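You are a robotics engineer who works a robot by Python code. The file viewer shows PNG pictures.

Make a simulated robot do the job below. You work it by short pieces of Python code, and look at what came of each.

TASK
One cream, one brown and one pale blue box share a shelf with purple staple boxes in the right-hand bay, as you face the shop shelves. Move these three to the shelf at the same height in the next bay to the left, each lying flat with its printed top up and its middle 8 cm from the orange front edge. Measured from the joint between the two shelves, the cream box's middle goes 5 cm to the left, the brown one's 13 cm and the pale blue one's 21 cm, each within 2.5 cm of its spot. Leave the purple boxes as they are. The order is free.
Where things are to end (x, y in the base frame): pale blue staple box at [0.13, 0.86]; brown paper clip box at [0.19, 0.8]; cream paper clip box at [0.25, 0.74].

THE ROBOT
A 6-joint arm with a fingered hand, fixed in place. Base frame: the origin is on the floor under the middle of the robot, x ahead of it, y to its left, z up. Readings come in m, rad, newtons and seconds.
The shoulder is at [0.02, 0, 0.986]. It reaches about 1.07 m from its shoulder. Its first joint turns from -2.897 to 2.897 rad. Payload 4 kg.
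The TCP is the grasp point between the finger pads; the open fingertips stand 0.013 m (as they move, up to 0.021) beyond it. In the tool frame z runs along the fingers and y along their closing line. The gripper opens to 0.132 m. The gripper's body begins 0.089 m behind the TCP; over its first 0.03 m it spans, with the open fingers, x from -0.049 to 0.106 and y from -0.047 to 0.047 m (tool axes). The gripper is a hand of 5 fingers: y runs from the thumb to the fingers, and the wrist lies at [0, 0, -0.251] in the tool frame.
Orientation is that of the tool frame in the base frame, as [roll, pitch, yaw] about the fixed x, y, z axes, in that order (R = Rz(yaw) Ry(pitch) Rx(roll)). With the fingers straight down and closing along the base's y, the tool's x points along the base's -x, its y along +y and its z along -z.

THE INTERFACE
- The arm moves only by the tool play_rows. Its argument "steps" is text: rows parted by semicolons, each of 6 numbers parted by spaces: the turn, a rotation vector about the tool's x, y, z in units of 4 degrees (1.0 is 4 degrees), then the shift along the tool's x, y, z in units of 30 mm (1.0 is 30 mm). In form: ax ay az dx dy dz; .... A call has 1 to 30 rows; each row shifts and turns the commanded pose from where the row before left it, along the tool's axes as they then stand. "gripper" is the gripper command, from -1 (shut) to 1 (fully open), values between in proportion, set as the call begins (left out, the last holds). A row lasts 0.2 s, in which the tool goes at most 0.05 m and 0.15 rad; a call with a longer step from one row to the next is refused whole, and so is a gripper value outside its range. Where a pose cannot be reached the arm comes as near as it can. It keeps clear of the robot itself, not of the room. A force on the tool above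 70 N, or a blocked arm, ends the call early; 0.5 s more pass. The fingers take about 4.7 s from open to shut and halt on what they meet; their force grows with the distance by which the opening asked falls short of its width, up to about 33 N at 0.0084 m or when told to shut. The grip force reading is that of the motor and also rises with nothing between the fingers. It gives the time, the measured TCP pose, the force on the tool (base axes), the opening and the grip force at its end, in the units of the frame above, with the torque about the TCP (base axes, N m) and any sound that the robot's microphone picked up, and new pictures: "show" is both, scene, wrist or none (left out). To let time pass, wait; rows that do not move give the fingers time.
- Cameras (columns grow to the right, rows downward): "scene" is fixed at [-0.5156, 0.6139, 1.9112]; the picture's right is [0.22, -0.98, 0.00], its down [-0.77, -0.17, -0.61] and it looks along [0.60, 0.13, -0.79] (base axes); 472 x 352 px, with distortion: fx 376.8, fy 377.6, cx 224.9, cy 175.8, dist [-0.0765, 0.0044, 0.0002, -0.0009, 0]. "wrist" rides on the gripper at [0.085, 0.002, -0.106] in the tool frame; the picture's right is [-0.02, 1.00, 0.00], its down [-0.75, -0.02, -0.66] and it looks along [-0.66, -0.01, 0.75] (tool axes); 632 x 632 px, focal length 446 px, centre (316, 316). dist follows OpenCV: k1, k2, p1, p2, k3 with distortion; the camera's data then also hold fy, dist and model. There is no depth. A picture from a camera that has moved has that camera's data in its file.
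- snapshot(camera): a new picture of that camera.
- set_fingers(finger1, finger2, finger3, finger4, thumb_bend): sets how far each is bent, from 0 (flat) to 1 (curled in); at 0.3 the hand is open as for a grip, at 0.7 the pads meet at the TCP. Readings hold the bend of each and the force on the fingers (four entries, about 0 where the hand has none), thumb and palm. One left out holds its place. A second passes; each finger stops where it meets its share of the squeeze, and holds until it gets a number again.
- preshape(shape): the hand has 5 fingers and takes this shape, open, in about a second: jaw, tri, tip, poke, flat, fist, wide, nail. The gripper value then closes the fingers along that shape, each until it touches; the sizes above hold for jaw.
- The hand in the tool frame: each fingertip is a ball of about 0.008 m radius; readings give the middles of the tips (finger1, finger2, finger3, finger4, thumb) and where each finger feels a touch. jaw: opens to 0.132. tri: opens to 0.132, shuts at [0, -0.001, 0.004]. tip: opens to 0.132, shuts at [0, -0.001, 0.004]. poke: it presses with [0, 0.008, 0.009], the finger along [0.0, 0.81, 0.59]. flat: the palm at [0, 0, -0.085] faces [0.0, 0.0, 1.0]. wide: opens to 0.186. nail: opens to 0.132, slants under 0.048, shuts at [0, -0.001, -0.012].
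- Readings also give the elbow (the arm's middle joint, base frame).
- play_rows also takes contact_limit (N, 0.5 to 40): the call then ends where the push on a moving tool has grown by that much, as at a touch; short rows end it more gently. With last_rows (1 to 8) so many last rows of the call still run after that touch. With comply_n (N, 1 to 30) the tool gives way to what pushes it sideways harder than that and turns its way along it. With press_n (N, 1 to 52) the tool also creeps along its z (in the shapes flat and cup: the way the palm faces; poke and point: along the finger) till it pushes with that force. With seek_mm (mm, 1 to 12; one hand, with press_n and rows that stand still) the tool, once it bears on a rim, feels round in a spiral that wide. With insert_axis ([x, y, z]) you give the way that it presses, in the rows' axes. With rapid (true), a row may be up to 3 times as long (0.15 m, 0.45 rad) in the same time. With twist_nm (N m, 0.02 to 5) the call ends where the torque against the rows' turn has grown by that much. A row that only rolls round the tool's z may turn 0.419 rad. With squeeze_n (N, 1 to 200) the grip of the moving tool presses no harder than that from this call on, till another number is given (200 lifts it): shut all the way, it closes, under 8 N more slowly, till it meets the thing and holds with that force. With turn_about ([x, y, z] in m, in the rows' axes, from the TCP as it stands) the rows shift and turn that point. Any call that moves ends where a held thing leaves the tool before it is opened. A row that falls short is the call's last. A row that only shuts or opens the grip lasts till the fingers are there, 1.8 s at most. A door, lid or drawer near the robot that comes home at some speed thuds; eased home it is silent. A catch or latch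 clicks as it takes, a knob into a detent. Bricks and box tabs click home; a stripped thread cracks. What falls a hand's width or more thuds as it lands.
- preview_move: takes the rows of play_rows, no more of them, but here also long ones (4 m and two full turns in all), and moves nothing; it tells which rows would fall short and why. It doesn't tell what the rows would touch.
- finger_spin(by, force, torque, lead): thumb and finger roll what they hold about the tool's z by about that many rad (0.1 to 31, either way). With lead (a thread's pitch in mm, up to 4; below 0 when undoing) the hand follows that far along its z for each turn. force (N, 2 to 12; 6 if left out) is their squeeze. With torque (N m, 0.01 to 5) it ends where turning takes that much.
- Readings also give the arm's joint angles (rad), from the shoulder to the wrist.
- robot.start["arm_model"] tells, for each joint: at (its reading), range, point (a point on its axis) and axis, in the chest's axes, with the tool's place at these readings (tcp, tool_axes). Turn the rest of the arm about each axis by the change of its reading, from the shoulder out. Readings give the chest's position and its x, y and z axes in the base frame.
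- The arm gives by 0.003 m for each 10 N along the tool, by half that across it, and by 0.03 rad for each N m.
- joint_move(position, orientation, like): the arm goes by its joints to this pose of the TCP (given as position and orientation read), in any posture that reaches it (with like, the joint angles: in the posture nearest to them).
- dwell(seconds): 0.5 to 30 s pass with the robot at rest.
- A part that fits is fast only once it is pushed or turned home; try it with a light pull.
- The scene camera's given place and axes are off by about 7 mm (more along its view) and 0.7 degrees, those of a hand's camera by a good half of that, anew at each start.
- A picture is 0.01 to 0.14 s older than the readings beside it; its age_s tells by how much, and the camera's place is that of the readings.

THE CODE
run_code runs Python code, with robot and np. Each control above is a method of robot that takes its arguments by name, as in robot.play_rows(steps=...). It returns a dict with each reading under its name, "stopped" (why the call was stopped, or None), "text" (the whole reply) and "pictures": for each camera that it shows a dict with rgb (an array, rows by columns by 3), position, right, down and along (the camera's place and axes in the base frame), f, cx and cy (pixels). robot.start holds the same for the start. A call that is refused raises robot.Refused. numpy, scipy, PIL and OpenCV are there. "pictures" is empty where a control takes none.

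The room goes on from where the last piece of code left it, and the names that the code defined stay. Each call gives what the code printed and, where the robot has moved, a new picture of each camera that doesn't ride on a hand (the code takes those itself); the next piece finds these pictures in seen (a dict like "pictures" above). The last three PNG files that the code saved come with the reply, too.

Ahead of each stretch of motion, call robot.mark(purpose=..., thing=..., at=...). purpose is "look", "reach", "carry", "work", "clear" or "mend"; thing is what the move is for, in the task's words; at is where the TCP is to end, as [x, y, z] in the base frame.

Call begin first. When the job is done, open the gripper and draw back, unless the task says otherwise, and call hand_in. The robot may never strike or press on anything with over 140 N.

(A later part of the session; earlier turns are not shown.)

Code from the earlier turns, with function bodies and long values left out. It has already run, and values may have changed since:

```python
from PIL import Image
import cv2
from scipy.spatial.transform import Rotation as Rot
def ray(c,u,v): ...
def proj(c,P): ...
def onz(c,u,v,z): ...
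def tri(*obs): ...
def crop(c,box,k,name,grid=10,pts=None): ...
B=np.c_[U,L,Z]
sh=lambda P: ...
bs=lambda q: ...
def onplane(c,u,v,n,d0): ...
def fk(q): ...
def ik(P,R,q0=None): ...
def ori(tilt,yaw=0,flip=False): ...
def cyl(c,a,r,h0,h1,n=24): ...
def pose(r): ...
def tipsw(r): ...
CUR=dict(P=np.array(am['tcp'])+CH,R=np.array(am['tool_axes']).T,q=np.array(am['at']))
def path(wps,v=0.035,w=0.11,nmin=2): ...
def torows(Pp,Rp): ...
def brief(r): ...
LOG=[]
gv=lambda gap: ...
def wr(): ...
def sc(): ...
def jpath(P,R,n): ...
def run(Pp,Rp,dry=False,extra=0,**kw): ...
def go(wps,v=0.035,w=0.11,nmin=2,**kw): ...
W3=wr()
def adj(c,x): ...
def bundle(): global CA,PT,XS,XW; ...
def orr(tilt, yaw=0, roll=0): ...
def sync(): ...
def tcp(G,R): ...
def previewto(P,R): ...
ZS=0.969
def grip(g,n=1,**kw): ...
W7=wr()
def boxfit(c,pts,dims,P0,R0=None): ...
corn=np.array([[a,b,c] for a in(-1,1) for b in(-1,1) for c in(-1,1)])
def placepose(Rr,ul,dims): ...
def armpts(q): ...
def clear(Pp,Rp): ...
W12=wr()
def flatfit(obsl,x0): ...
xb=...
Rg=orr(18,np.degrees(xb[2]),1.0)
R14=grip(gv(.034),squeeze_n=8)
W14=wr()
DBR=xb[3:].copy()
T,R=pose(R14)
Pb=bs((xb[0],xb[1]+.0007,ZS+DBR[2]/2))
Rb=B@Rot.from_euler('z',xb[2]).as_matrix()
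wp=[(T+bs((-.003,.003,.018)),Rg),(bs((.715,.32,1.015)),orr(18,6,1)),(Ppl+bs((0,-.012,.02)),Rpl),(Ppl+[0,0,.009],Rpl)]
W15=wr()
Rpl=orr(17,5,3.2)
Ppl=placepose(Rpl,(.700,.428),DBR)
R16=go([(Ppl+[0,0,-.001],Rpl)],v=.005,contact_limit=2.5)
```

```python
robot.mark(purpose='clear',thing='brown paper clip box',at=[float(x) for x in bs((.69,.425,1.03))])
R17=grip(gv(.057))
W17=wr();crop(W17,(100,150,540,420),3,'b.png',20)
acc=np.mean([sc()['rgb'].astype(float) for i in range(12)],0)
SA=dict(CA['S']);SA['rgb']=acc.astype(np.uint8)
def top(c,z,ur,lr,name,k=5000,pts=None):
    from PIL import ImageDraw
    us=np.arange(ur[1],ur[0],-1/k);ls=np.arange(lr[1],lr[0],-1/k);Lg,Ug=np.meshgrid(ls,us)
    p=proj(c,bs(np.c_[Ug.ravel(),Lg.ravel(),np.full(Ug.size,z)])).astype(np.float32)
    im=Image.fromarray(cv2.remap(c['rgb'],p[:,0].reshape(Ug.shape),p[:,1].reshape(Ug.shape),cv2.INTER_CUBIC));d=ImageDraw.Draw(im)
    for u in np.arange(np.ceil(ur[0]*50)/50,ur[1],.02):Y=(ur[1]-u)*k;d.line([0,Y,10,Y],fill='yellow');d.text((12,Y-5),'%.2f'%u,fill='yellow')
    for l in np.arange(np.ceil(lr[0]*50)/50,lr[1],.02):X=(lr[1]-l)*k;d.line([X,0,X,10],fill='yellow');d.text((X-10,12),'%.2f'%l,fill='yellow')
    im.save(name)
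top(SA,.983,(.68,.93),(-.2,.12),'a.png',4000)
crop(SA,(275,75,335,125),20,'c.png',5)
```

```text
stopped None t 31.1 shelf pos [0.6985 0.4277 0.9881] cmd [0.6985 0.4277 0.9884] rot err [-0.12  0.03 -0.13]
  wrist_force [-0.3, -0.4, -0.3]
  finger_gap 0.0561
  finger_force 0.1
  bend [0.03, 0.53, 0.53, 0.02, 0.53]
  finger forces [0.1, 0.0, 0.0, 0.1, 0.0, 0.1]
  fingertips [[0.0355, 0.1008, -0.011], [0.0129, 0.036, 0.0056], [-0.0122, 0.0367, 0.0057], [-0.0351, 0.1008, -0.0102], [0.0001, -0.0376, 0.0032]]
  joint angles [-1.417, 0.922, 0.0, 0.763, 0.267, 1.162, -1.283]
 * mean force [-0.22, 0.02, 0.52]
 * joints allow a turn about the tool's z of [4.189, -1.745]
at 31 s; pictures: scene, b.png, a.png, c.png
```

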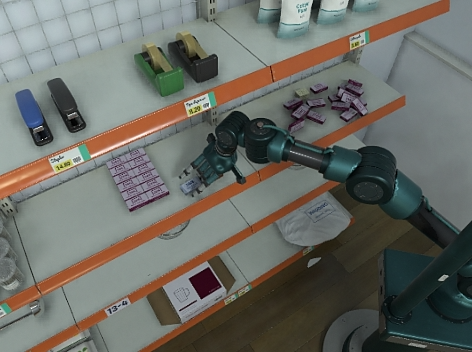

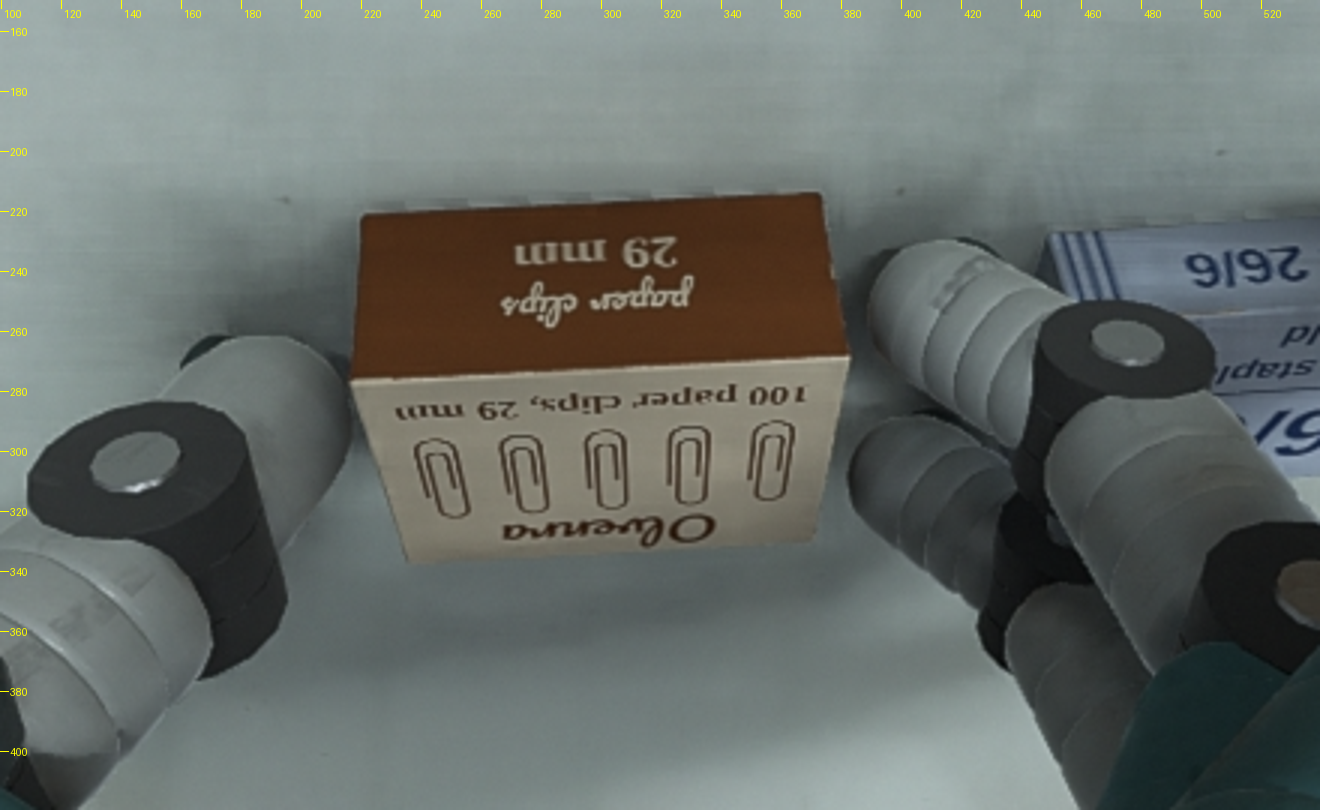

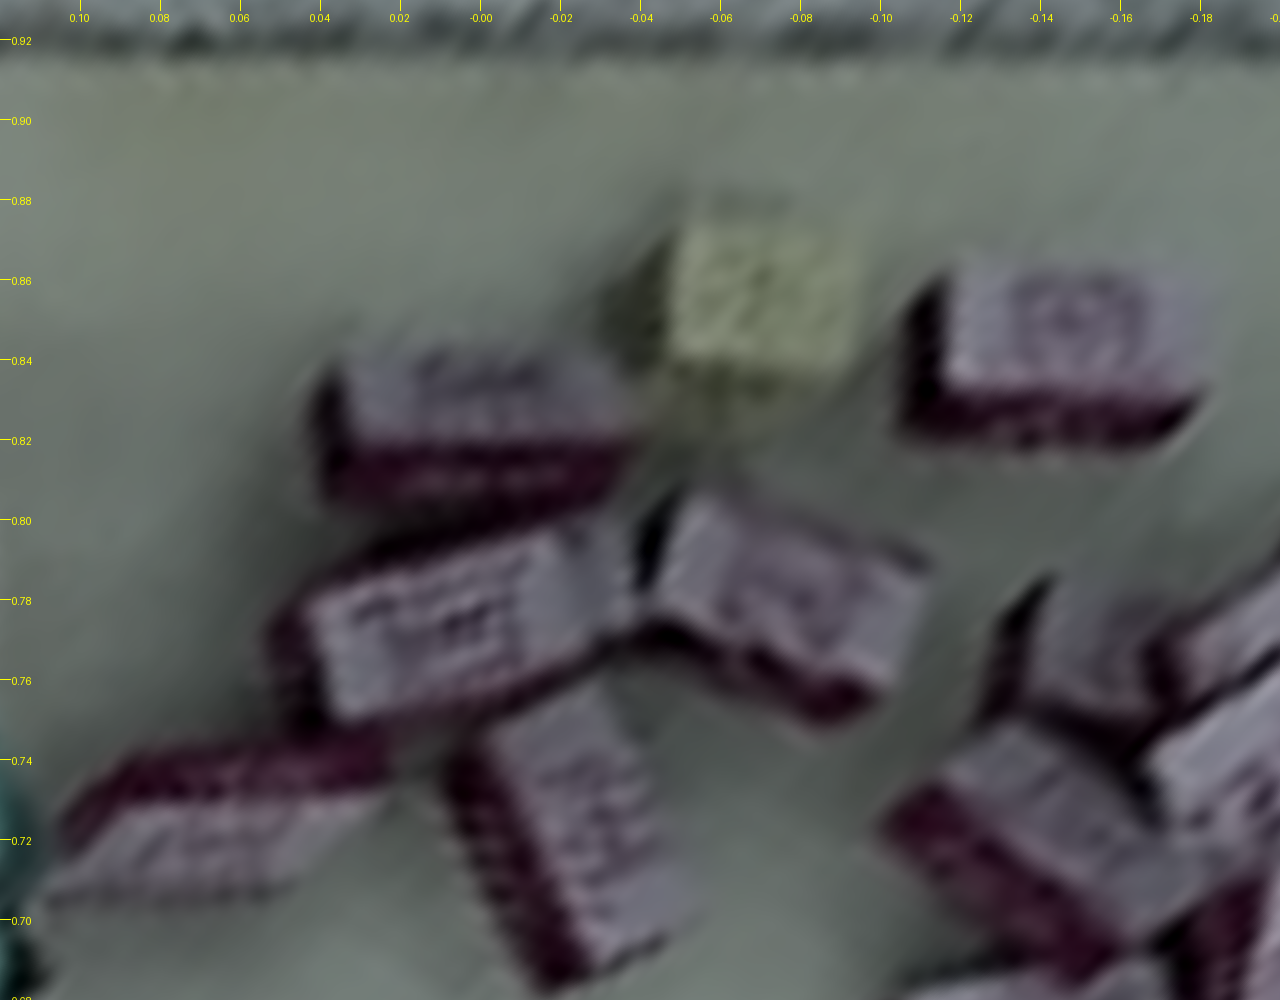

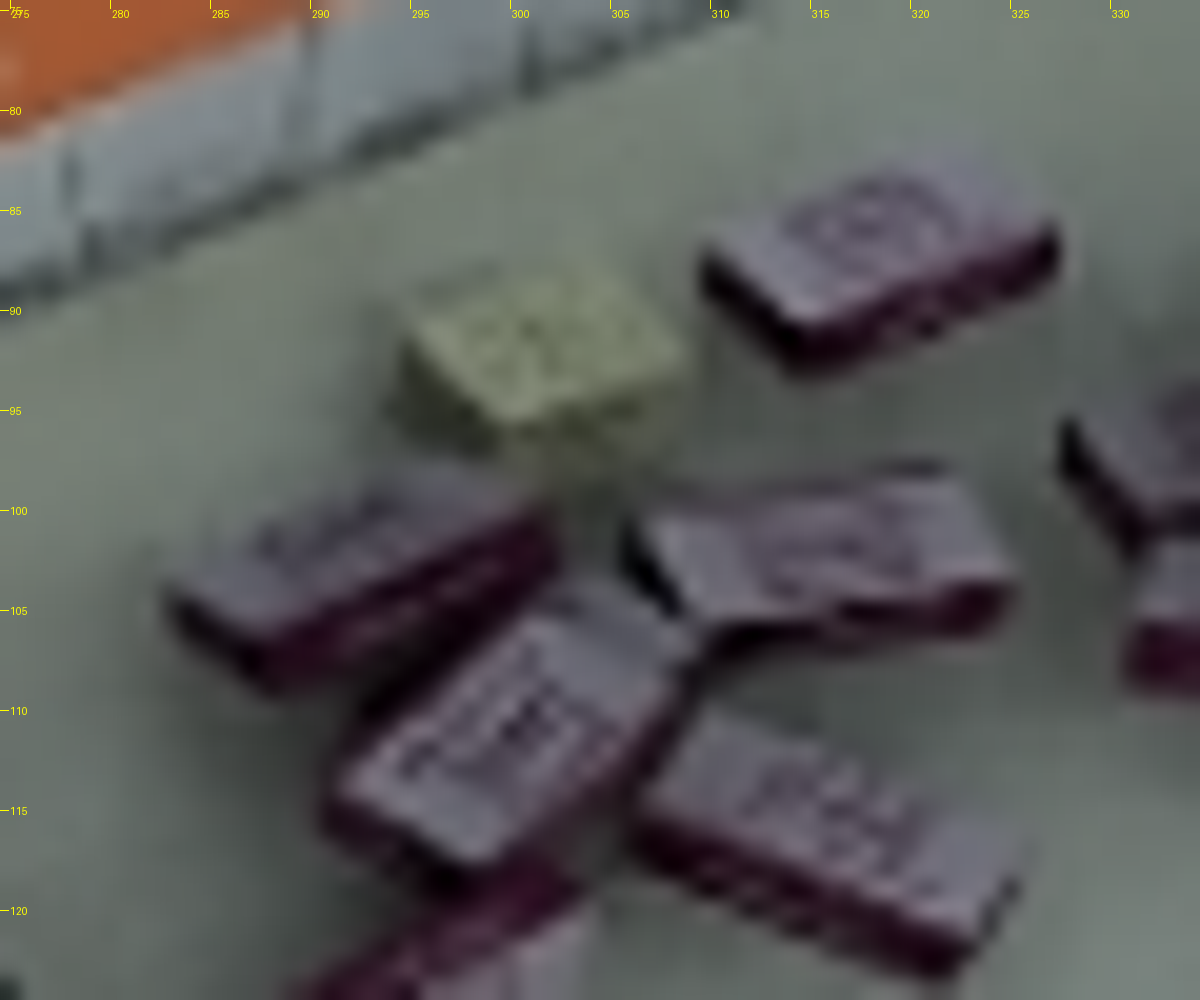

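```python
c=adj(W17,XW)
flatfit([(c,k,p) for k,p in[((-1,-1,1),(216,275.8)),((-1,1,1),(383,267.7)),((1,-1,1),(235.5,337.3)),((1,1,1),(371.5,330)),((-1,-1,-1),(219.7,221.3)),((-1,1,-1),(373.3,213.3))]],[.7,.43,.08,.036,.048,.021])
# wall: sweep a plane and compare the hand pictures
def wallimg(c,u,lr,zr,k=2000):
    Lg,Zg=np.meshgrid(np.arange(lr[1],lr[0],-1/k),np.arange(zr[1],zr[0],-1/k))
    p=proj(c,bs(np.c_[np.full(Lg.size,u),Lg.ravel(),Zg.ravel()])).astype(np.float32)
    return cv2.remap(c['rgb'],p[:,0].reshape(Lg.shape),p[:,1].reshape(Lg.shape),cv2.INTER_LINEAR)
def hp(a):
    g=a.mean(2).astype(np.float32);g=cv2.GaussianBlur(g,(0,0),1.5)-cv2.GaussianBlur(g,(0,0),8);return g/np.linalg.norm(g)
for u in np.arange(.92,1.0,.005):
    print(round(u,3),round(float((hp(wallimg(CA['W3'],u,(.16,.26),(.975,1.015)))*hp(wallimg(adj(W12,XW),u,(.16,.26),(.975,1.015)))).sum()),2),end='; ')
print()
print('A from W3',[sh(onz(CA['W3'],*p,.983)) for p in((180.5,334),(188.3,339.3))],sh(onz(CA['W3'],188.3,325.5,ZS)))
print('A from S',[sh(onz(CA['S'],*p,.983)) for p in((282.8,103.5),(287.5,107),(301.8,100),(296.7,96.8))])
print('B from S',[sh(onz(CA['S'],*p,.983)) for p in((309.6,87),(314.8,90.5),(327.5,85),(322,81.5))])
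print('cream from W2',[sh(onz(CA['W2'],*p,.9905)) for p in((432.3,363.3),(443.5,378.7))])
crop(W3,(100,300,480,520),3,'a.png',20)
crop(W7,(0,250,300,450),4,'b.png',20)
crop(W14,(0,250,300,450),4,'c.png',20)
```

```text
centre [0.7001 0.4269] yaw 4.6 dims [0.036  0.0486 0.0217] res 0.4
0.92 0.16; 0.925 0.28; 0.93 -0.16; 0.935 0.09; 0.94 0.46; 0.945 0.76; 0.95 0.69; 0.955 0.45; 0.96 0.27; 0.965 0.1; 0.97 0.01; 0.975 0.01; 0.98 0.12; 0.985 0.15; 0.99 0.13; 0.995 0.09; 
A from W3 [array([0.829 , 0.0303, 0.983 ]), array([0.8397, 0.0343, 0.983 ])] [0.8395 0.0325 0.969 ]
A from S [array([0.841 , 0.0352, 0.983 ]), array([0.8164, 0.0324, 0.983 ]), array([ 0.8185, -0.0386,  0.983 ]), array([ 0.8431, -0.0339,  0.983 ])]
B from S [array([ 0.8617, -0.115 ,  0.983 ]), array([ 0.8348, -0.1183,  0.983 ]), array([ 0.8339, -0.1844,  0.983 ]), array([ 0.8619, -0.1805,  0.983 ])]
cream from W2 [array([ 0.8311, -0.0868,  0.9905]), array([ 0.8653, -0.0897,  0.9905])]
at 31 s; pictures: a.png, b.png, c.png
```

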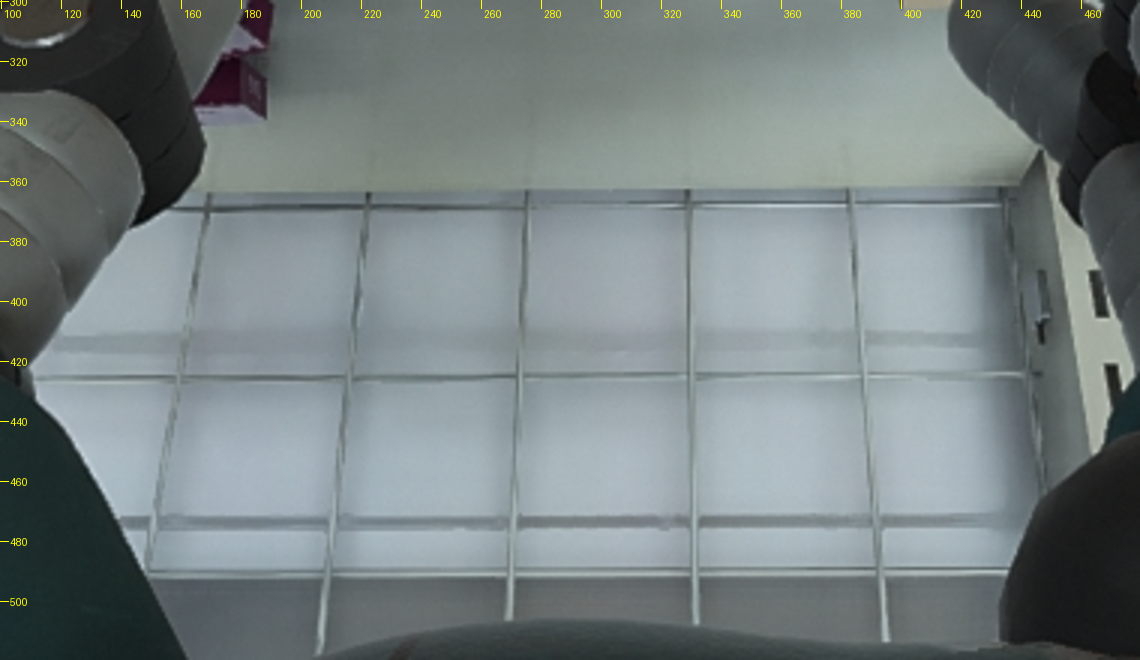

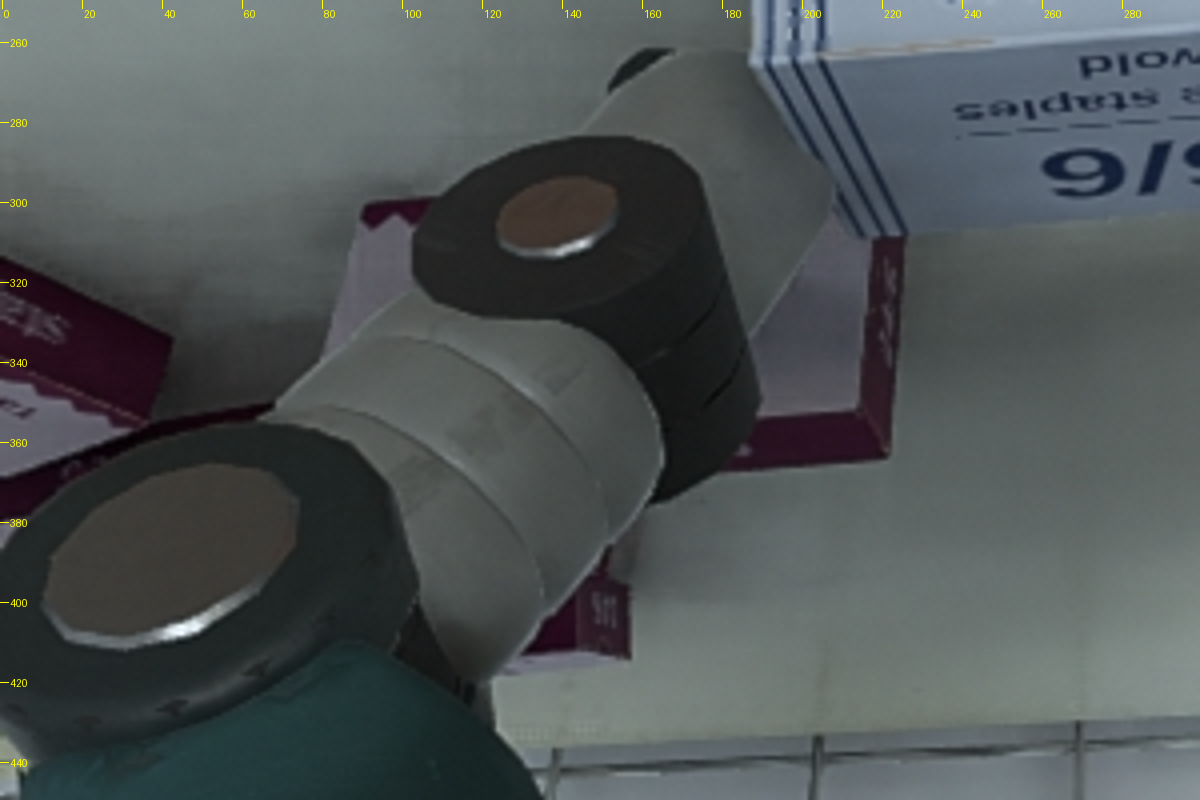

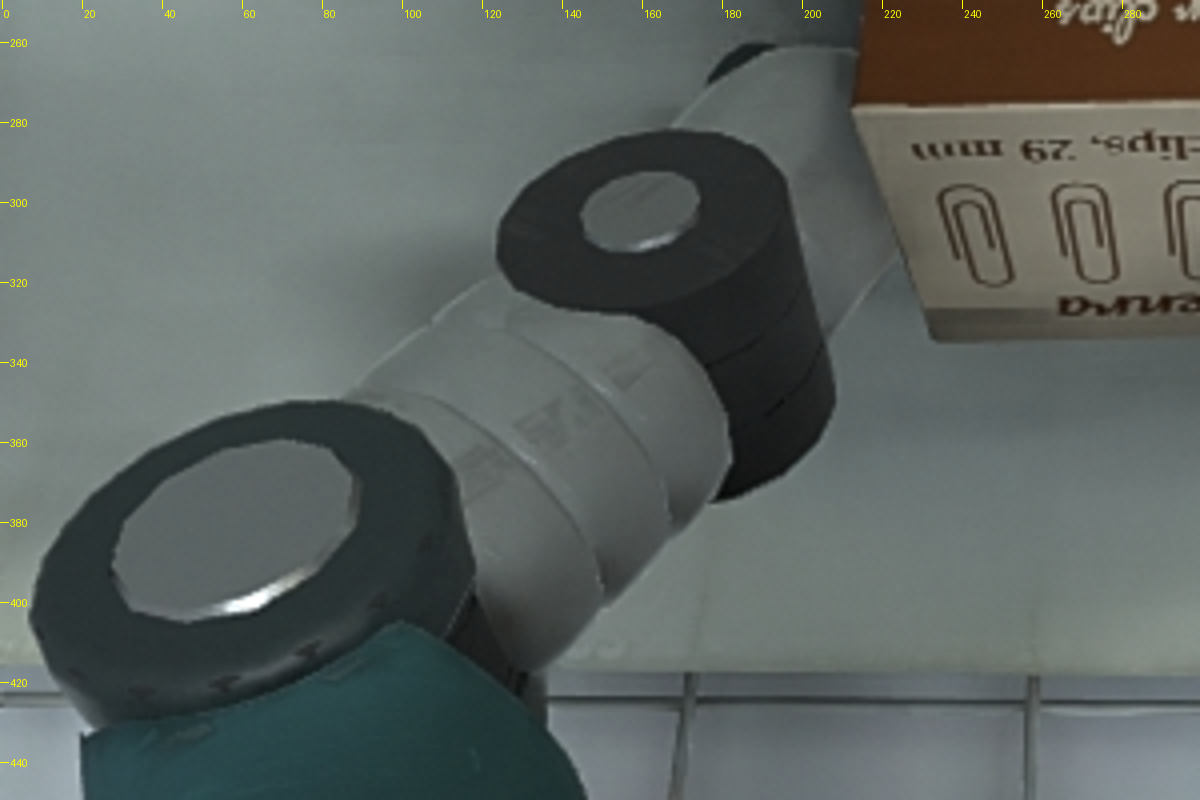

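```python
c7=adj(W7,XW)
for nm,o in dict(A_flt=[(CA['W3'],180.5,334),(c7,145,412.5),(CA['S'],287.5,107)],A_blt=[(CA['W3'],188.3,339.3),(c7,157.5,414.5),(CA['S'],282.8,103.5)],D_blt=[(CA['W3'],188,316),(CA['W1'],626.5,236),(CA['S'],291,114)],D_flt=[(CA['W1'],600.5,219),(CA['S'],298,118)],C_blt=[(CA['W3'],76,324.5),(CA['S'],306,100)]).items():
    P,e=tri(*o);print(nm,sh(P),np.round(e,4))
for t in (22,24,26,28,30):
    for y,ro in((-12,4),(-20,5)):
        Rr=orr(t,y,ro);o=[]
        for G in((.858,-.064,ZS+.016),(.855,-.064,ZS+.047),(.83,-.06,ZS+.052)):
            o.append(clear([tcp(G,Rr)],[Rr]))
        print(t,y,o,'cam body',sh(tcp((.858,-.064,ZS+.016),Rr)+Rr@[.106,0,-.089]))
```

```text
A_flt [0.8088 0.0386 0.9933] [0.0008 0.0012 0.0018]
A_blt [0.8414 0.0341 0.9827] [0.0006 0.0009 0.0007]
D_blt [0.7719 0.0545 0.9963] [0.0005 0.0014 0.0019]
D_flt [0.7424 0.0455 0.9934] [0.0001 0.0001]
C_blt [ 0.8111 -0.0539  0.9819] [0.0005 0.0005]
22 -12 [{'upper': 0.045, 'ikerr': 0.0, 'elbow': 0.76}, {'upper': 0.021, 'ikerr': 0.0, 'elbow': 0.7}, {'upper': 0.008, 'ikerr': 0.0, 'elbow': 0.88}] cam body [ 0.7272 -0.039   1.0314]
22 -20 [{'upper': 0.045, 'ikerr': 0.0, 'elbow': 0.76}, {'upper': 0.021, 'ikerr': 0.0, 'elbow': 0.7}, {'upper': 0.008, 'ikerr': 0.0, 'elbow': 0.89}] cam body [ 0.7317 -0.0218  1.0314]
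24 -12 [{'upper': 0.045, 'ikerr': 0.0, 'elbow': 0.84}, {'upper': 0.02, 'ikerr': 0.0, 'elbow': 0.78}, {'upper': 0.008, 'ikerr': 0.0, 'elbow': 0.95}] cam body [ 0.7258 -0.0384  1.0268]
24 -20 [{'upper': 0.045, 'ikerr': 0.0, 'elbow': 0.84}, {'upper': 0.02, 'ikerr': 0.0, 'elbow': 0.78}, {'upper': 0.009, 'ikerr': 0.0, 'elbow': 0.94}] cam body [ 0.7304 -0.0209  1.0267]
26 -12 [{'upper': 0.046, 'ikerr': 0.0, 'elbow': 0.9}, {'upper': 0.02, 'ikerr': 0.0, 'elbow': 0.85}, {'upper': 0.009, 'ikerr': 0.0, 'elbow': 1.0}] cam body [ 0.7245 -0.0378  1.0221]
26 -20 [{'upper': 0.046, 'ikerr': 0.0, 'elbow': 0.9}, {'upper': 0.021, 'ikerr': 0.0, 'elbow': 0.85}, {'upper': 0.01, 'ikerr': 0.0, 'elbow': 1.0}] cam body [ 0.7292 -0.02    1.022 ]
28 -12 [{'upper': 0.047, 'ikerr': 0.0, 'elbow': 0.96}, {'upper': 0.021, 'ikerr': 0.0, 'elbow': 0.91}, {'upper': 0.011, 'ikerr': 0.0, 'elbow': 1.06}] cam body [ 0.7234 -0.0372  1.0173]
28 -20 [{'upper': 0.047, 'ikerr': 0.0, 'elbow': 0.96}, {'upper': 0.022, 'ikerr': 0.0, 'elbow': 0.91}, {'upper': 0.012, 'ikerr': 0.0, 'elbow': 1.05}] cam body [ 0.7282 -0.0192  1.0173]
30 -12 [{'upper': 0.049, 'ikerr': 0.0, 'elbow': 1.02}, {'upper': 0.023, 'ikerr': 0.0, 'elbow': 0.97}, {'upper': 0.013, 'ikerr': 0.0, 'elbow': 1.11}] cam body [ 0.7224 -0.0366  1.0125]
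30 -20 [{'upper': 0.049, 'ikerr': 0.0, 'elbow': 1.01}, {'upper': 0.023, 'ikerr': 0.0, 'elbow': 0.96}, {'upper': 0.014, 'ikerr': 0.0, 'elbow': 1.1}] cam body [ 0.7274 -0.0185  1.0125]
at 31 s; pictures: none, as the robot has not moved
```

```python
sync()
Rh=orr(20,-12,3.5)
robot.mark(purpose='reach',thing='cream paper clip box',at=[float(x) for x in tcp((.855,-.064,ZS+.016),Rh)])
wp=[(bs((.697,.427,1.018)),orr(17.5,5,3.2)),(bs((.725,.36,1.022)),orr(19,5,3.2)),(bs((.815,.19,1.019)),orr(20,2,3.3)),(bs((.85,.05,1.02)),orr(20,-6,3.5)),(tcp((.85,-.062,ZS+.046),Rh),Rh)]
Pp,Rp=path(wp,v=.032);print(sh(Pp));cl=clear(Pp,Rp);print(cl)
assert cl['upper']>=.014
R18=run(Pp,Rp)
W18=wr();crop(W18,(0,50,632,450),2,'a.png',20)
crop(W18,(170,130,470,330),4,'b.png',10)
```

```text
[[ 0.6985  0.4277  0.9881]
 [ 0.6974  0.4275  1.003 ]
 [ 0.697   0.4271  1.0169]
 [ 0.6989  0.422   1.0195]
 [ 0.7065  0.4031  1.021 ]
 [ 0.7181  0.3755  1.0219]
 [ 0.7295  0.3505  1.022 ]
 [ 0.7422  0.3265  1.0217]
 [ 0.7567  0.3016  1.0212]
 [ 0.7722  0.2759  1.0205]
 [ 0.7876  0.2494  1.0198]
 [ 0.8019  0.222   1.0193]
 [ 0.8137  0.1938  1.019 ]
 [ 0.8238  0.1648  1.0191]
 [ 0.8337  0.1355  1.0193]
 [ 0.8421  0.1065  1.0197]
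 [ 0.8478  0.0784  1.0199]
 [ 0.85    0.0517  1.02  ]
 [ 0.85    0.0268  1.0199]
 [ 0.8499  0.0037  1.0198]
 [ 0.8497 -0.017   1.0195]
 [ 0.8494 -0.035   1.0192]
 [ 0.8491 -0.0499  1.019 ]
 [ 0.8487 -0.0615  1.0188]]
{'upper': 0.011, 'ikerr': 0.0, 'elbow': 0.62}
Traceback (most recent call last):
  File "code33", line 7, in <module>
    assert cl['upper']>=.014
           ^^^^^^^^^^^^^^^^^
AssertionError
at 31 s; pictures: none, as the robot has not moved
```

```python
wp=[(bs((.697,.427,1.016)),orr(17.5,5,3.2)),(bs((.715,.37,1.018)),orr(19,5,3.2)),(bs((.77,.29,1.012)),orr(20,4,3.2)),(bs((.825,.19,1.012)),orr(20,2,3.3)),(bs((.853,.05,1.017)),orr(20,-6,3.5)),(tcp((.852,-.062,ZS+.044),Rh),Rh)]
Pp,Rp=path(wp,v=.034);cl=clear(Pp,Rp);print(cl,[clear([p],[r])['upper'] for p,r in zip(Pp,Rp)])
assert cl['upper']>=.014
R18=run(Pp,Rp)
W18=wr();crop(W18,(0,50,632,450),2,'a.png',20)
crop(W18,(170,130,470,330),4,'b.png',10)
```

```text
{'upper': 0.019, 'ikerr': 0.0, 'elbow': 0.59} [0.058, 0.047, 0.041, 0.039, 0.032, 0.028, 0.026, 0.02, 0.019, 0.02, 0.022, 0.025, 0.026, 0.026, 0.026, 0.026, 0.025, 0.024, 0.023, 0.023, 0.023, 0.023, 0.023]
22 rows {'upper': 0.019, 'ikerr': 0.0, 'elbow': 0.59}
stopped None t 36.1 shelf pos [ 0.8512 -0.0626  1.0202] cmd [ 0.8507 -0.0615  1.0168] rot err [-0.17 -0.28  0.06]
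  wrist_force [0.1, -0.4, 0.9]
  finger_gap 0.0562
  finger_force 0.0
  bend [0.0, 0.53, 0.53, 0.01, 0.53]
  finger forces [0.1, 0.0, 0.1, 0.0, 0.1, 0.0]
  fingertips [[0.0353, 0.1027, -0.0123], [0.0129, 0.036, 0.0056], [-0.0122, 0.0367, 0.0057], [-0.0347, 0.1031, -0.0125], [0.0001, -0.0376, 0.0032]]
  joint angles [-0.726, 0.949, 0.0, 0.63, -0.007, 1.208, -1.403]
 * joints allow a turn about the tool's z of [4.363, -1.571]
at 36 s; pictures: scene, a.png, b.png
```

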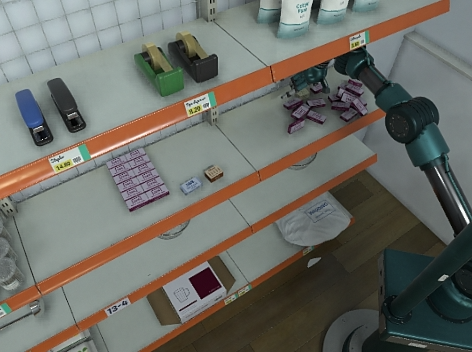

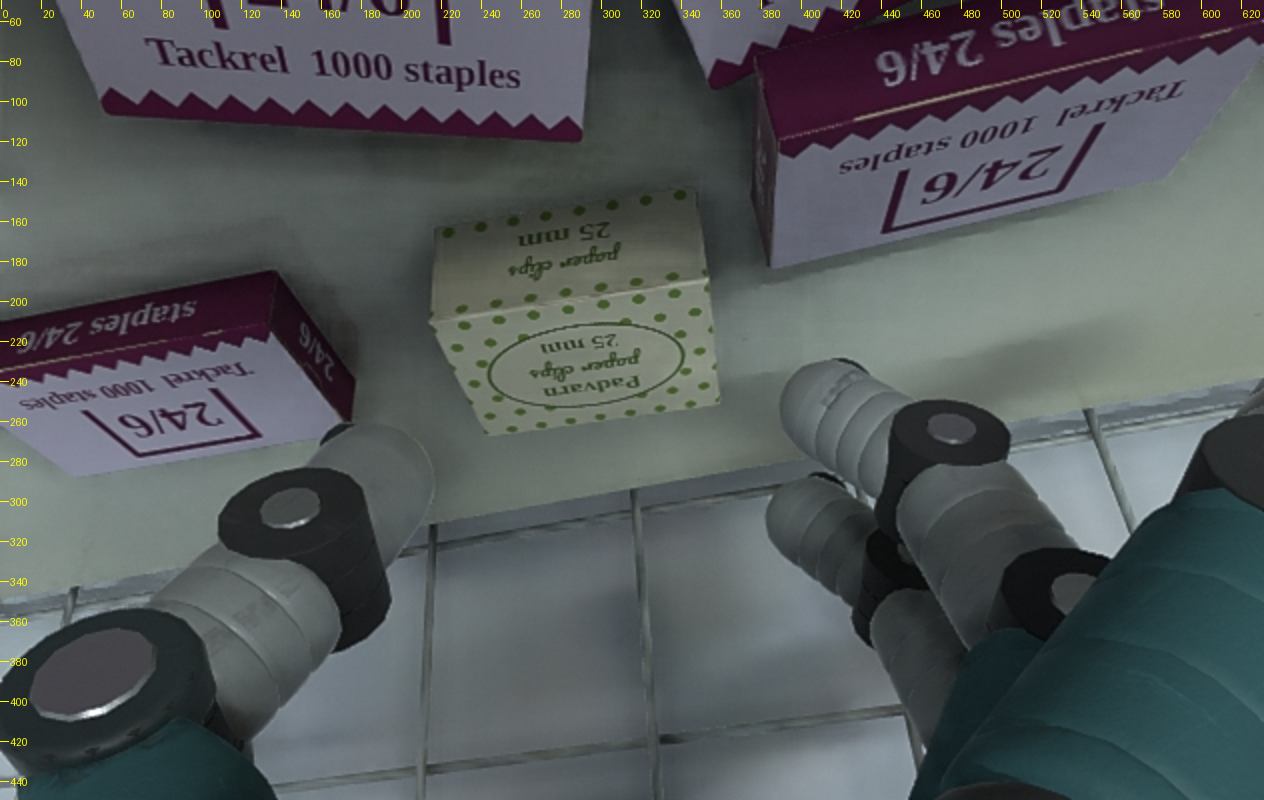

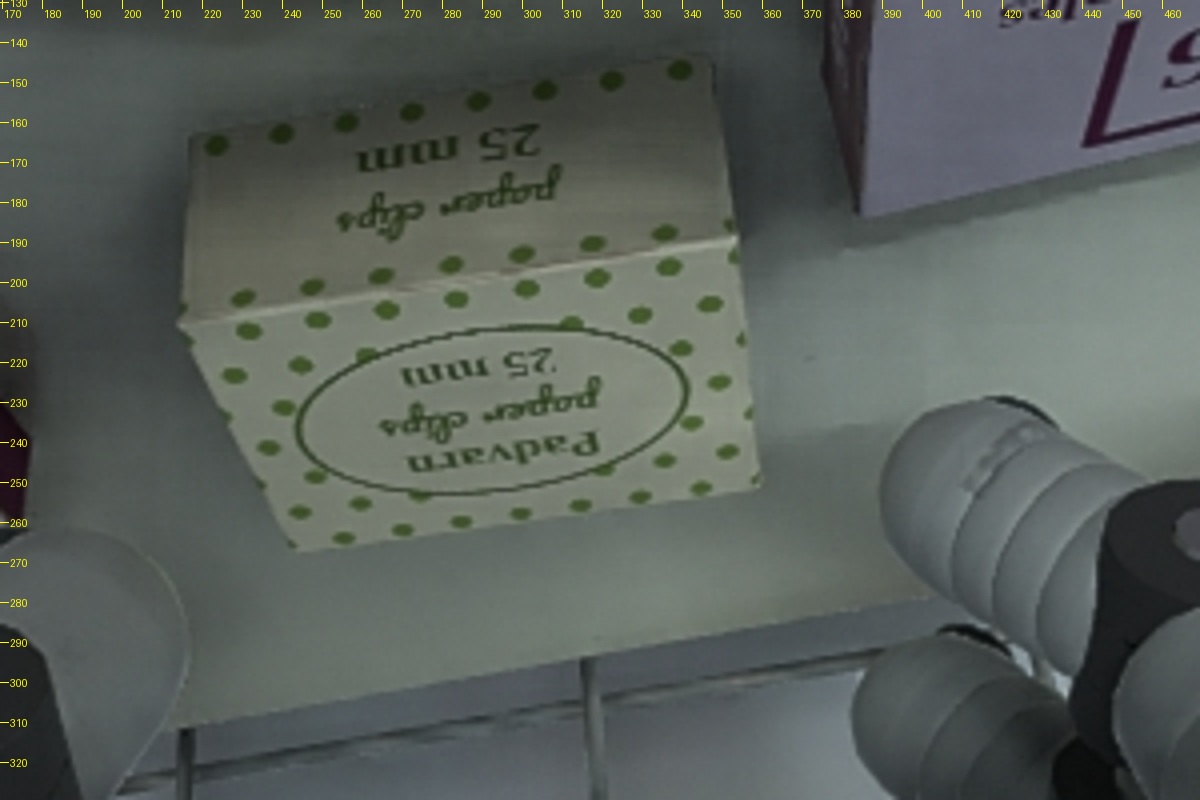

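```python
c=adj(W18,XW)
xc=flatfit([(c,k,p) for k,p in[((-1,-1,1),(213.3,210.7)),((-1,1,1),(354,188.3)),((1,-1,1),(243,267.7)),((1,1,1),(359.7,251)),((-1,-1,-1),(216.8,163.3)),((-1,1,-1),(347.5,142))]],[.85,-.063,-.08,.036,.048,.021])
xB=flatfit([(c,k,p) for k,p in[((-1,1,-1),(138,184)),((-1,1,1),(135,213.5)),((1,1,-1),(177.5,239)),((1,-1,1),(38,288))]],[.85,-.15,0,.035,.064,.014])
DP=np.array([.0345,.0643,.0137])
PA,RA=boxfit(c,[((-1,-1,1),(388.5,118.5)),((1,-1,1),(384.5,183.5)),((1,1,1),(584,137)),((-1,-1,-1),(377,77)),((1,-1,-1),(375,148))],DP,[.823,0,.982])
print(sh(PA+(corn*DP/2)@RA.T))
Pc=bs((xc[0],xc[1],ZS+xc[5]/2));Rc=B@Rot.from_euler('z',xc[2]).as_matrix();DC=xc[3:].copy()
print(sh(Pc+(corn*DC/2)@Rc.T)[1::2])
print(sh(tipsw(R18)))
```

```text
centre [ 0.8509 -0.0642] yaw -4.6 dims [0.0335 0.0466 0.0219] res 0.4
centre [ 0.848  -0.1493] yaw -3.2 dims [0.0327 0.0627 0.0142] res 1.2
centre [0.8247 0.0033 0.9826] rot(u,l,z) [-4.0879 17.3297 -3.4407] res 2.000911748099071
[[ 0.8047 -0.0279  0.9837]
 [ 0.8088 -0.0271  0.9967]
 [ 0.8078  0.0361  0.9786]
 [ 0.8119  0.0369  0.9916]
 [ 0.8375 -0.0304  0.9735]
 [ 0.8416 -0.0295  0.9865]
 [ 0.8406  0.0337  0.9684]
 [ 0.8447  0.0345  0.9814]]
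[[ 0.8324 -0.0861  0.9909]
 [ 0.8361 -0.0396  0.9909]
 [ 0.8658 -0.0888  0.9909]
 [ 0.8695 -0.0423  0.9909]]
[[ 0.8359  0.0454  1.0253]
 [ 0.8488 -0.0248  1.0125]
 [ 0.8719 -0.0295  1.0211]
 [ 0.8999  0.0309  1.0496]
 [ 0.8445 -0.0994  1.0151]]
at 36 s; pictures: none, as the robot has not moved
```

```python
def sd(P,C,Rm,D):
    q=np.abs((np.atleast_2d(P)-C)@Rm)-D/2
    return np.linalg.norm(np.maximum(q,0),axis=1)+np.minimum(q.max(1),0)
OB=dict(A=(PA,RA,DP),B=(bs((xB[0],xB[1],ZS+.007)),B@Rot.from_euler('z',xB[2]).as_matrix(),xB[3:]),cream=(Pc,Rc,DC))
def handpts(yf,yt,f1):
    return dict(f2=((.012,yf,.005),.0088),f2link=((.012,yf+.006,-.006),.009),f2kn=((.021,yf+.012,-.009),.002),f3=((-.012,.0365,.005),.0088),th=((0,yt,.003),.0103),thnail=((0,yt-.009,.009),.004),thlink=((0,yt-.006,-.008),.0105),f1=(f1,.009))
def report(T,R,hp_,OB):
    for n,(p,r) in hp_.items():
        P=T+R@p;print('  ',n,sh(P),{k:round(float(sd(P,*o)[0]-r)*1000,1) for k,o in OB.items()},((P-Pc)@Rc*1000).round(1))
Rg=orr(18,-20,5.5)
mid=np.array([.006,-.0015,.004])
Tg=Pc+Rc@[.0008,.0003,.0042]-Rg@mid
print(sh(Tg),clear([Tg],[Rg]),clear([Tg+[0,0,.03]],[Rg]))
report(Tg,Rg,handpts(.036,-.0376,(.035,.102,-.012)),OB);print()
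report(Tg,Rg,handpts(.029,-.032,(.035,.085,0)),OB)
report(Tg,Rg,dict(f1=((.035,.079,.004),.009)),OB)
```

```text
[ 0.8563 -0.0646  0.9899] {'upper': 0.047, 'ikerr': 0.0, 'elbow': 0.6} {'upper': 0.026, 'ikerr': 0.0, 'elbow': 0.45}
   f2 [ 0.8596 -0.0268  0.985 ] {'A': 9.0, 'B': 82.9, 'cream': 5.9} [ 5.6 38.   5. ]
   f2link [ 0.8581 -0.021   0.996 ] {'A': 9.9, 'B': 89.2, 'cream': 12.0} [ 3.6 43.7 16. ]
   f2kn [ 0.8512 -0.0121  0.9966] {'A': 12.4, 'B': 104.7, 'cream': 27.2} [-3.9 51.9 16.6]
   f3 [ 0.8809 -0.0348  0.9924] {'A': 31.3, 'B': 77.2, 'cream': 4.9} [27.5 31.7 12.4]
   th [ 0.8445 -0.0998  0.9835] {'A': 59.9, 'B': 7.6, 'cream': 2.4} [ -3.6 -36.    3.5]
   thnail [ 0.8433 -0.1084  0.977 ] {'A': 74.3, 'B': 5.3, 'cream': 17.3} [ -4.1 -44.6  -3. ]
   thlink [ 0.8389 -0.1052  0.9933] {'A': 65.6, 'B': 5.4, 'cream': 8.2} [ -8.7 -41.9  13.4]
   f1 [0.8562 0.0434 1.0003] {'A': 14.8, 'B': 153.5, 'cream': 75.9} [ -3.3 107.7  20.3]

   f2 [ 0.8572 -0.0333  0.9843] {'A': 7.4, 'B': 76.2, 'cream': -0.9} [ 3.7 31.3  4.3]
   f2link [ 0.8557 -0.0275  0.9953] {'A': 7.6, 'B': 82.5, 'cream': 5.3} [ 1.8 37.  15.3]
   f2kn [ 0.8488 -0.0187  0.9959] {'A': 10.2, 'B': 98.0, 'cream': 20.5} [-5.8 45.2 16. ]
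   f3 [ 0.8809 -0.0348  0.9924] {'A': 31.3, 'B': 77.2, 'cream': 4.9} [27.5 31.7 12.4]
   th [ 0.8464 -0.0946  0.984 ] {'A': 54.8, 'B': 12.9, 'cream': -3.0} [ -2.1 -30.7   4.1]
   thnail [ 0.8452 -0.1031  0.9775] {'A': 69.3, 'B': 10.6, 'cream': 11.9} [ -2.6 -39.3  -2.5]
   thlink [ 0.8408 -0.1     0.9939] {'A': 60.4, 'B': 10.1, 'cream': 3.0} [ -7.3 -36.5  13.9]
   f1 [0.8543 0.0273 0.9873] {'A': 2.2, 'B': 136.4, 'cream': 59.1} [-4.  91.4  7.4]
   f1 [0.8536 0.0216 0.983 ] {'A': 0.4, 'B': 130.6, 'cream': 53.4} [-4.3 85.7  3. ]
at 36 s; pictures: none, as the robot has not moved
```

```python
Tg=Pc+Rc@[.0015,-.0011,.0036]-Rg@mid
sync()
R19=go([(Tg+[0,0,.018],orr(18.7,-18,5)),(Tg,Rg)],v=.008,w=.06,contact_limit=2.5)
print(((tipsw(R19)-Pc)@Rc*1000).round(1))
W19=wr();crop(W19,(0,50,632,450),2,'a.png',20)
```

```text
6 rows {'upper': 0.021, 'ikerr': 0.0, 'elbow': 0.55}
stopped None t 37.9 shelf pos [ 0.8565 -0.0655  0.989 ] cmd [ 0.8569 -0.0661  0.9893] rot err [-0.1   0.19  0.07]
  wrist_force [0.1, -0.1, 1.3]
  finger_gap 0.0562
  finger_force 0.2
  bend [0.0, 0.53, 0.53, 0.01, 0.53]
  finger forces [0.0, 0.1, 0.0, 0.0, 0.9, 0.1]
  fingertips [[0.0353, 0.1027, -0.0123], [0.0129, 0.036, 0.0056], [-0.0122, 0.0367, 0.0057], [-0.0347, 0.1031, -0.0125], [0.0001, -0.0376, 0.0032]]
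  joint angles [-0.724, 1.007, 0.0, 0.586, 0.0, 1.225, -1.269]
 * touch [None, None, None, None, [0.0059, -0.0432, 0.0141]]
 * joints allow a turn about the tool's z of [4.189, -1.745]
[[ -3.3 107.5  19.8]
 [  5.2  37.3   3.2]
 [ 28.3  31.   10.9]
 [ 60.4  88.3  41.3]
 [ -3.3 -36.9   2.4]]
at 38 s; pictures: scene, a.png
```

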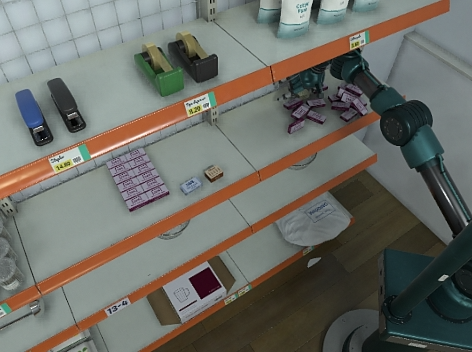

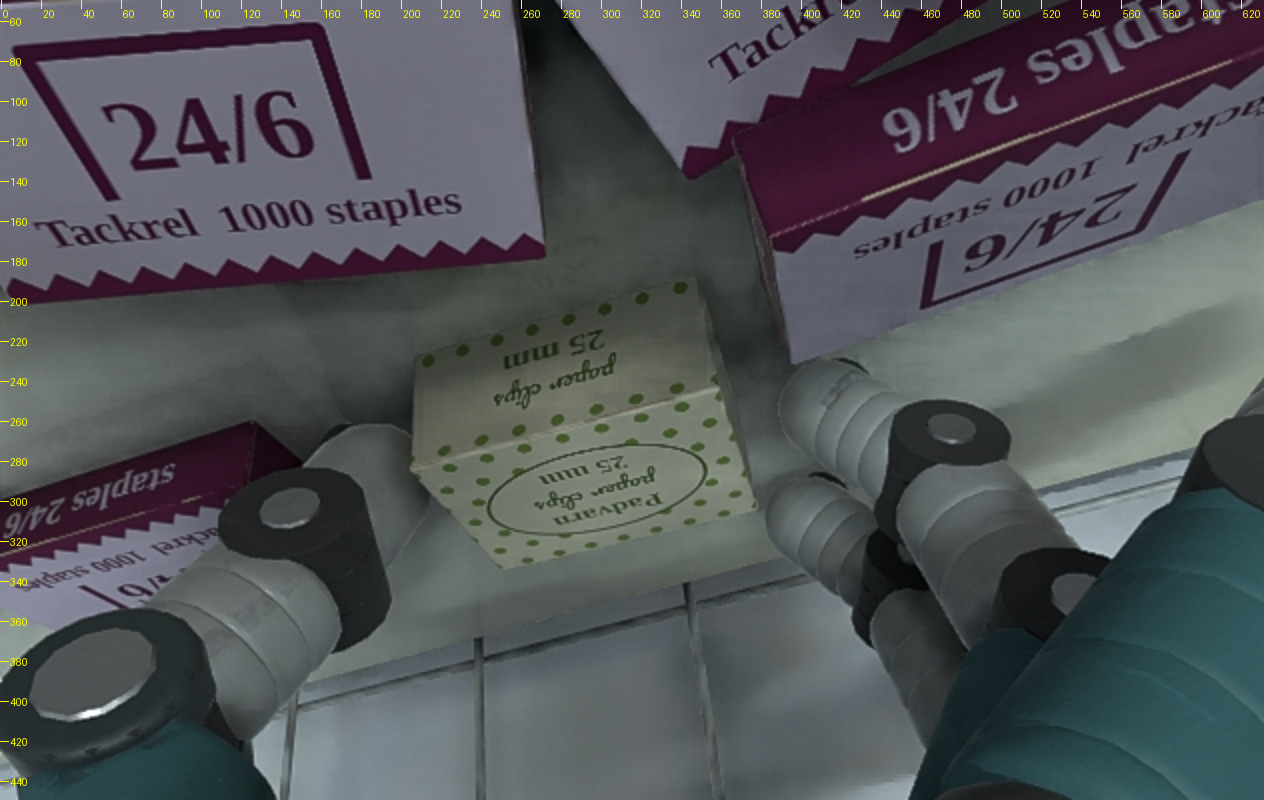

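```python
R20=robot.set_fingers(finger2=0.63,thumb_bend=0.62);brief(R20);LOG.append(R20)
print(((tipsw(R20)-Pc)@Rc*1000).round(1))
W20=wr();crop(W20,(0,50,632,450),2,'a.png',20)
```

```text
stopped None t 39.1 shelf pos [ 0.8564 -0.0657  0.9895] cmd [ 0.8569 -0.0661  0.9893] rot err [-0.12  0.24 -0.1 ]
  wrist_force [0.5, -0.2, 1.0]
  finger_gap 0.1223
  finger_force 2.9
  bend [0.0, 0.56, 0.53, 0.01, 0.59]
  finger forces [0.1, 2.9, 0.0, 0.1, 3.2, 0.1]
  fingertips [[0.0353, 0.1027, -0.0123], [0.0124, 0.0313, 0.0058], [-0.0122, 0.0367, 0.0057], [-0.0347, 0.1031, -0.0125], [0.0004, -0.0283, 0.0044]]
  joint angles [-0.724, 1.007, 0.0, 0.585, -0.002, 1.225, -1.265]
 * mean force [0.04, 0.12, 0.21]
 * touch [None, [0.0099, 0.025, 0.0058], None, None, [0.0012, -0.0208, 0.004]]
[[ -3.1 107.4  20.3]
 [  4.4  32.5   3.3]
 [ 28.2  30.7  11.3]
 [ 60.6  87.9  41.8]
 [ -1.  -28.    2.5]]
at 39 s; pictures: scene, a.png
```

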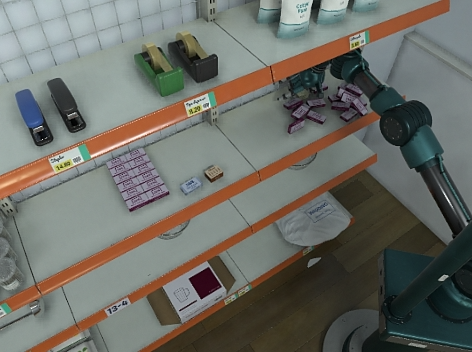

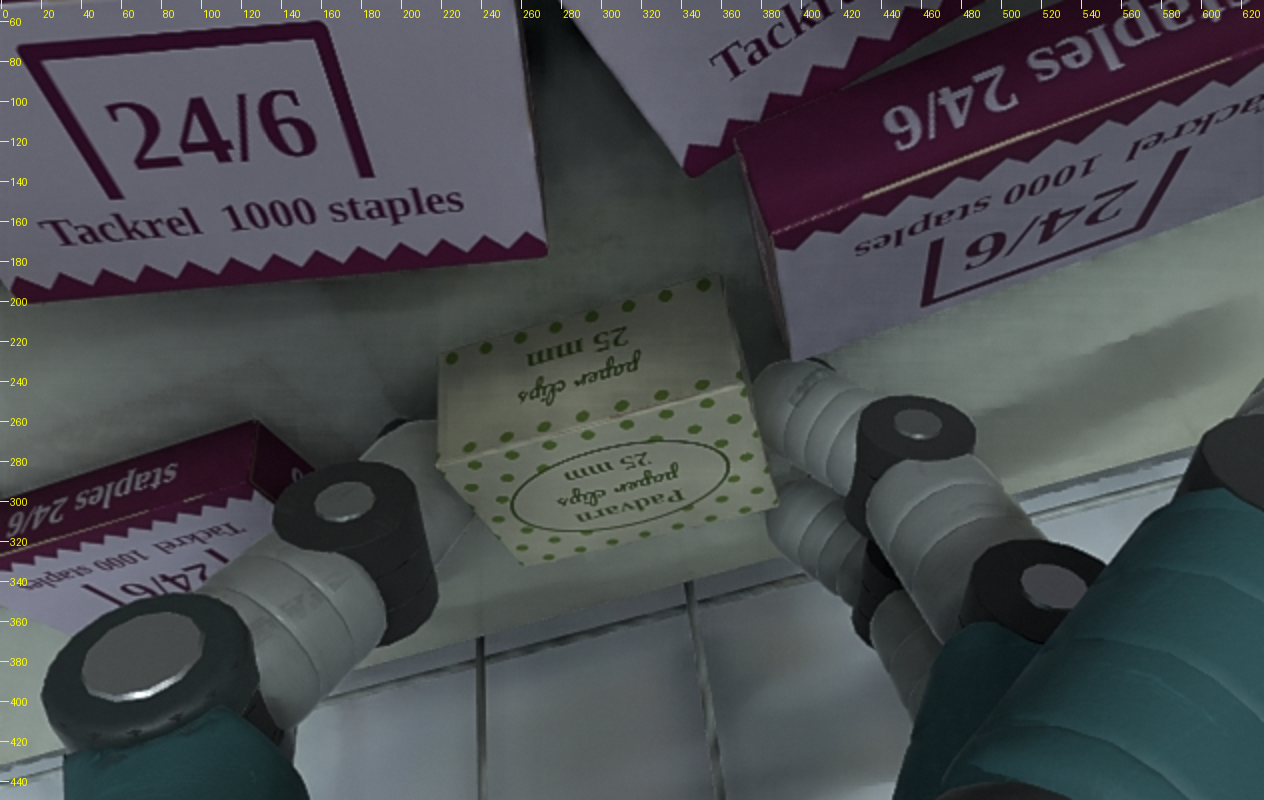

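```python
robot.mark(purpose='carry',thing='cream paper clip box',at=[float(x) for x in bs((.705,.348,.989))])
sync();T=CUR['P'].copy()
R21=go([(T+bs((.002,0,.013)),orr(18.5,-20,5.5)),(T+bs((.005,.001,.029)),orr(20.5,-19,5.5))],v=.010)
W21=wr();crop(W21,(0,50,632,450),2,'a.png',20);crop(W21,(180,160,430,350),5,'b.png',10)
```

```text
4 rows {'upper': 0.026, 'ikerr': 0.0, 'elbow': 0.55}
stopped None t 40.5 shelf pos [ 0.8601 -0.0653  1.0163] cmd [ 0.8614 -0.0647  1.0185] rot err [ 0.02 -0.3  -0.  ]
  wrist_force [0.0, -0.2, -1.1]
  finger_gap 0.1208
  finger_force 4.0
  bend [0.0, 0.55, 0.53, 0.01, 0.61]
  finger forces [0.0, 3.6, 0.0, 0.1, 3.5, 0.0]
  fingertips [[0.0353, 0.1027, -0.0123], [0.012, 0.0328, 0.0073], [-0.0122, 0.0367, 0.0057], [-0.0347, 0.1031, -0.0125], [-0.0003, -0.0281, 0.0038]]
  joint angles [-0.733, 0.977, 0.0, 0.583, 0.038, 1.208, -1.312]
 * touch [None, [0.0099, 0.0264, 0.0061], None, None, [0.0024, -0.0204, 0.0041]]
 * joints allow a turn about the tool's z of [4.189, -1.571]
at 40 s; pictures: scene, a.png, b.png
```

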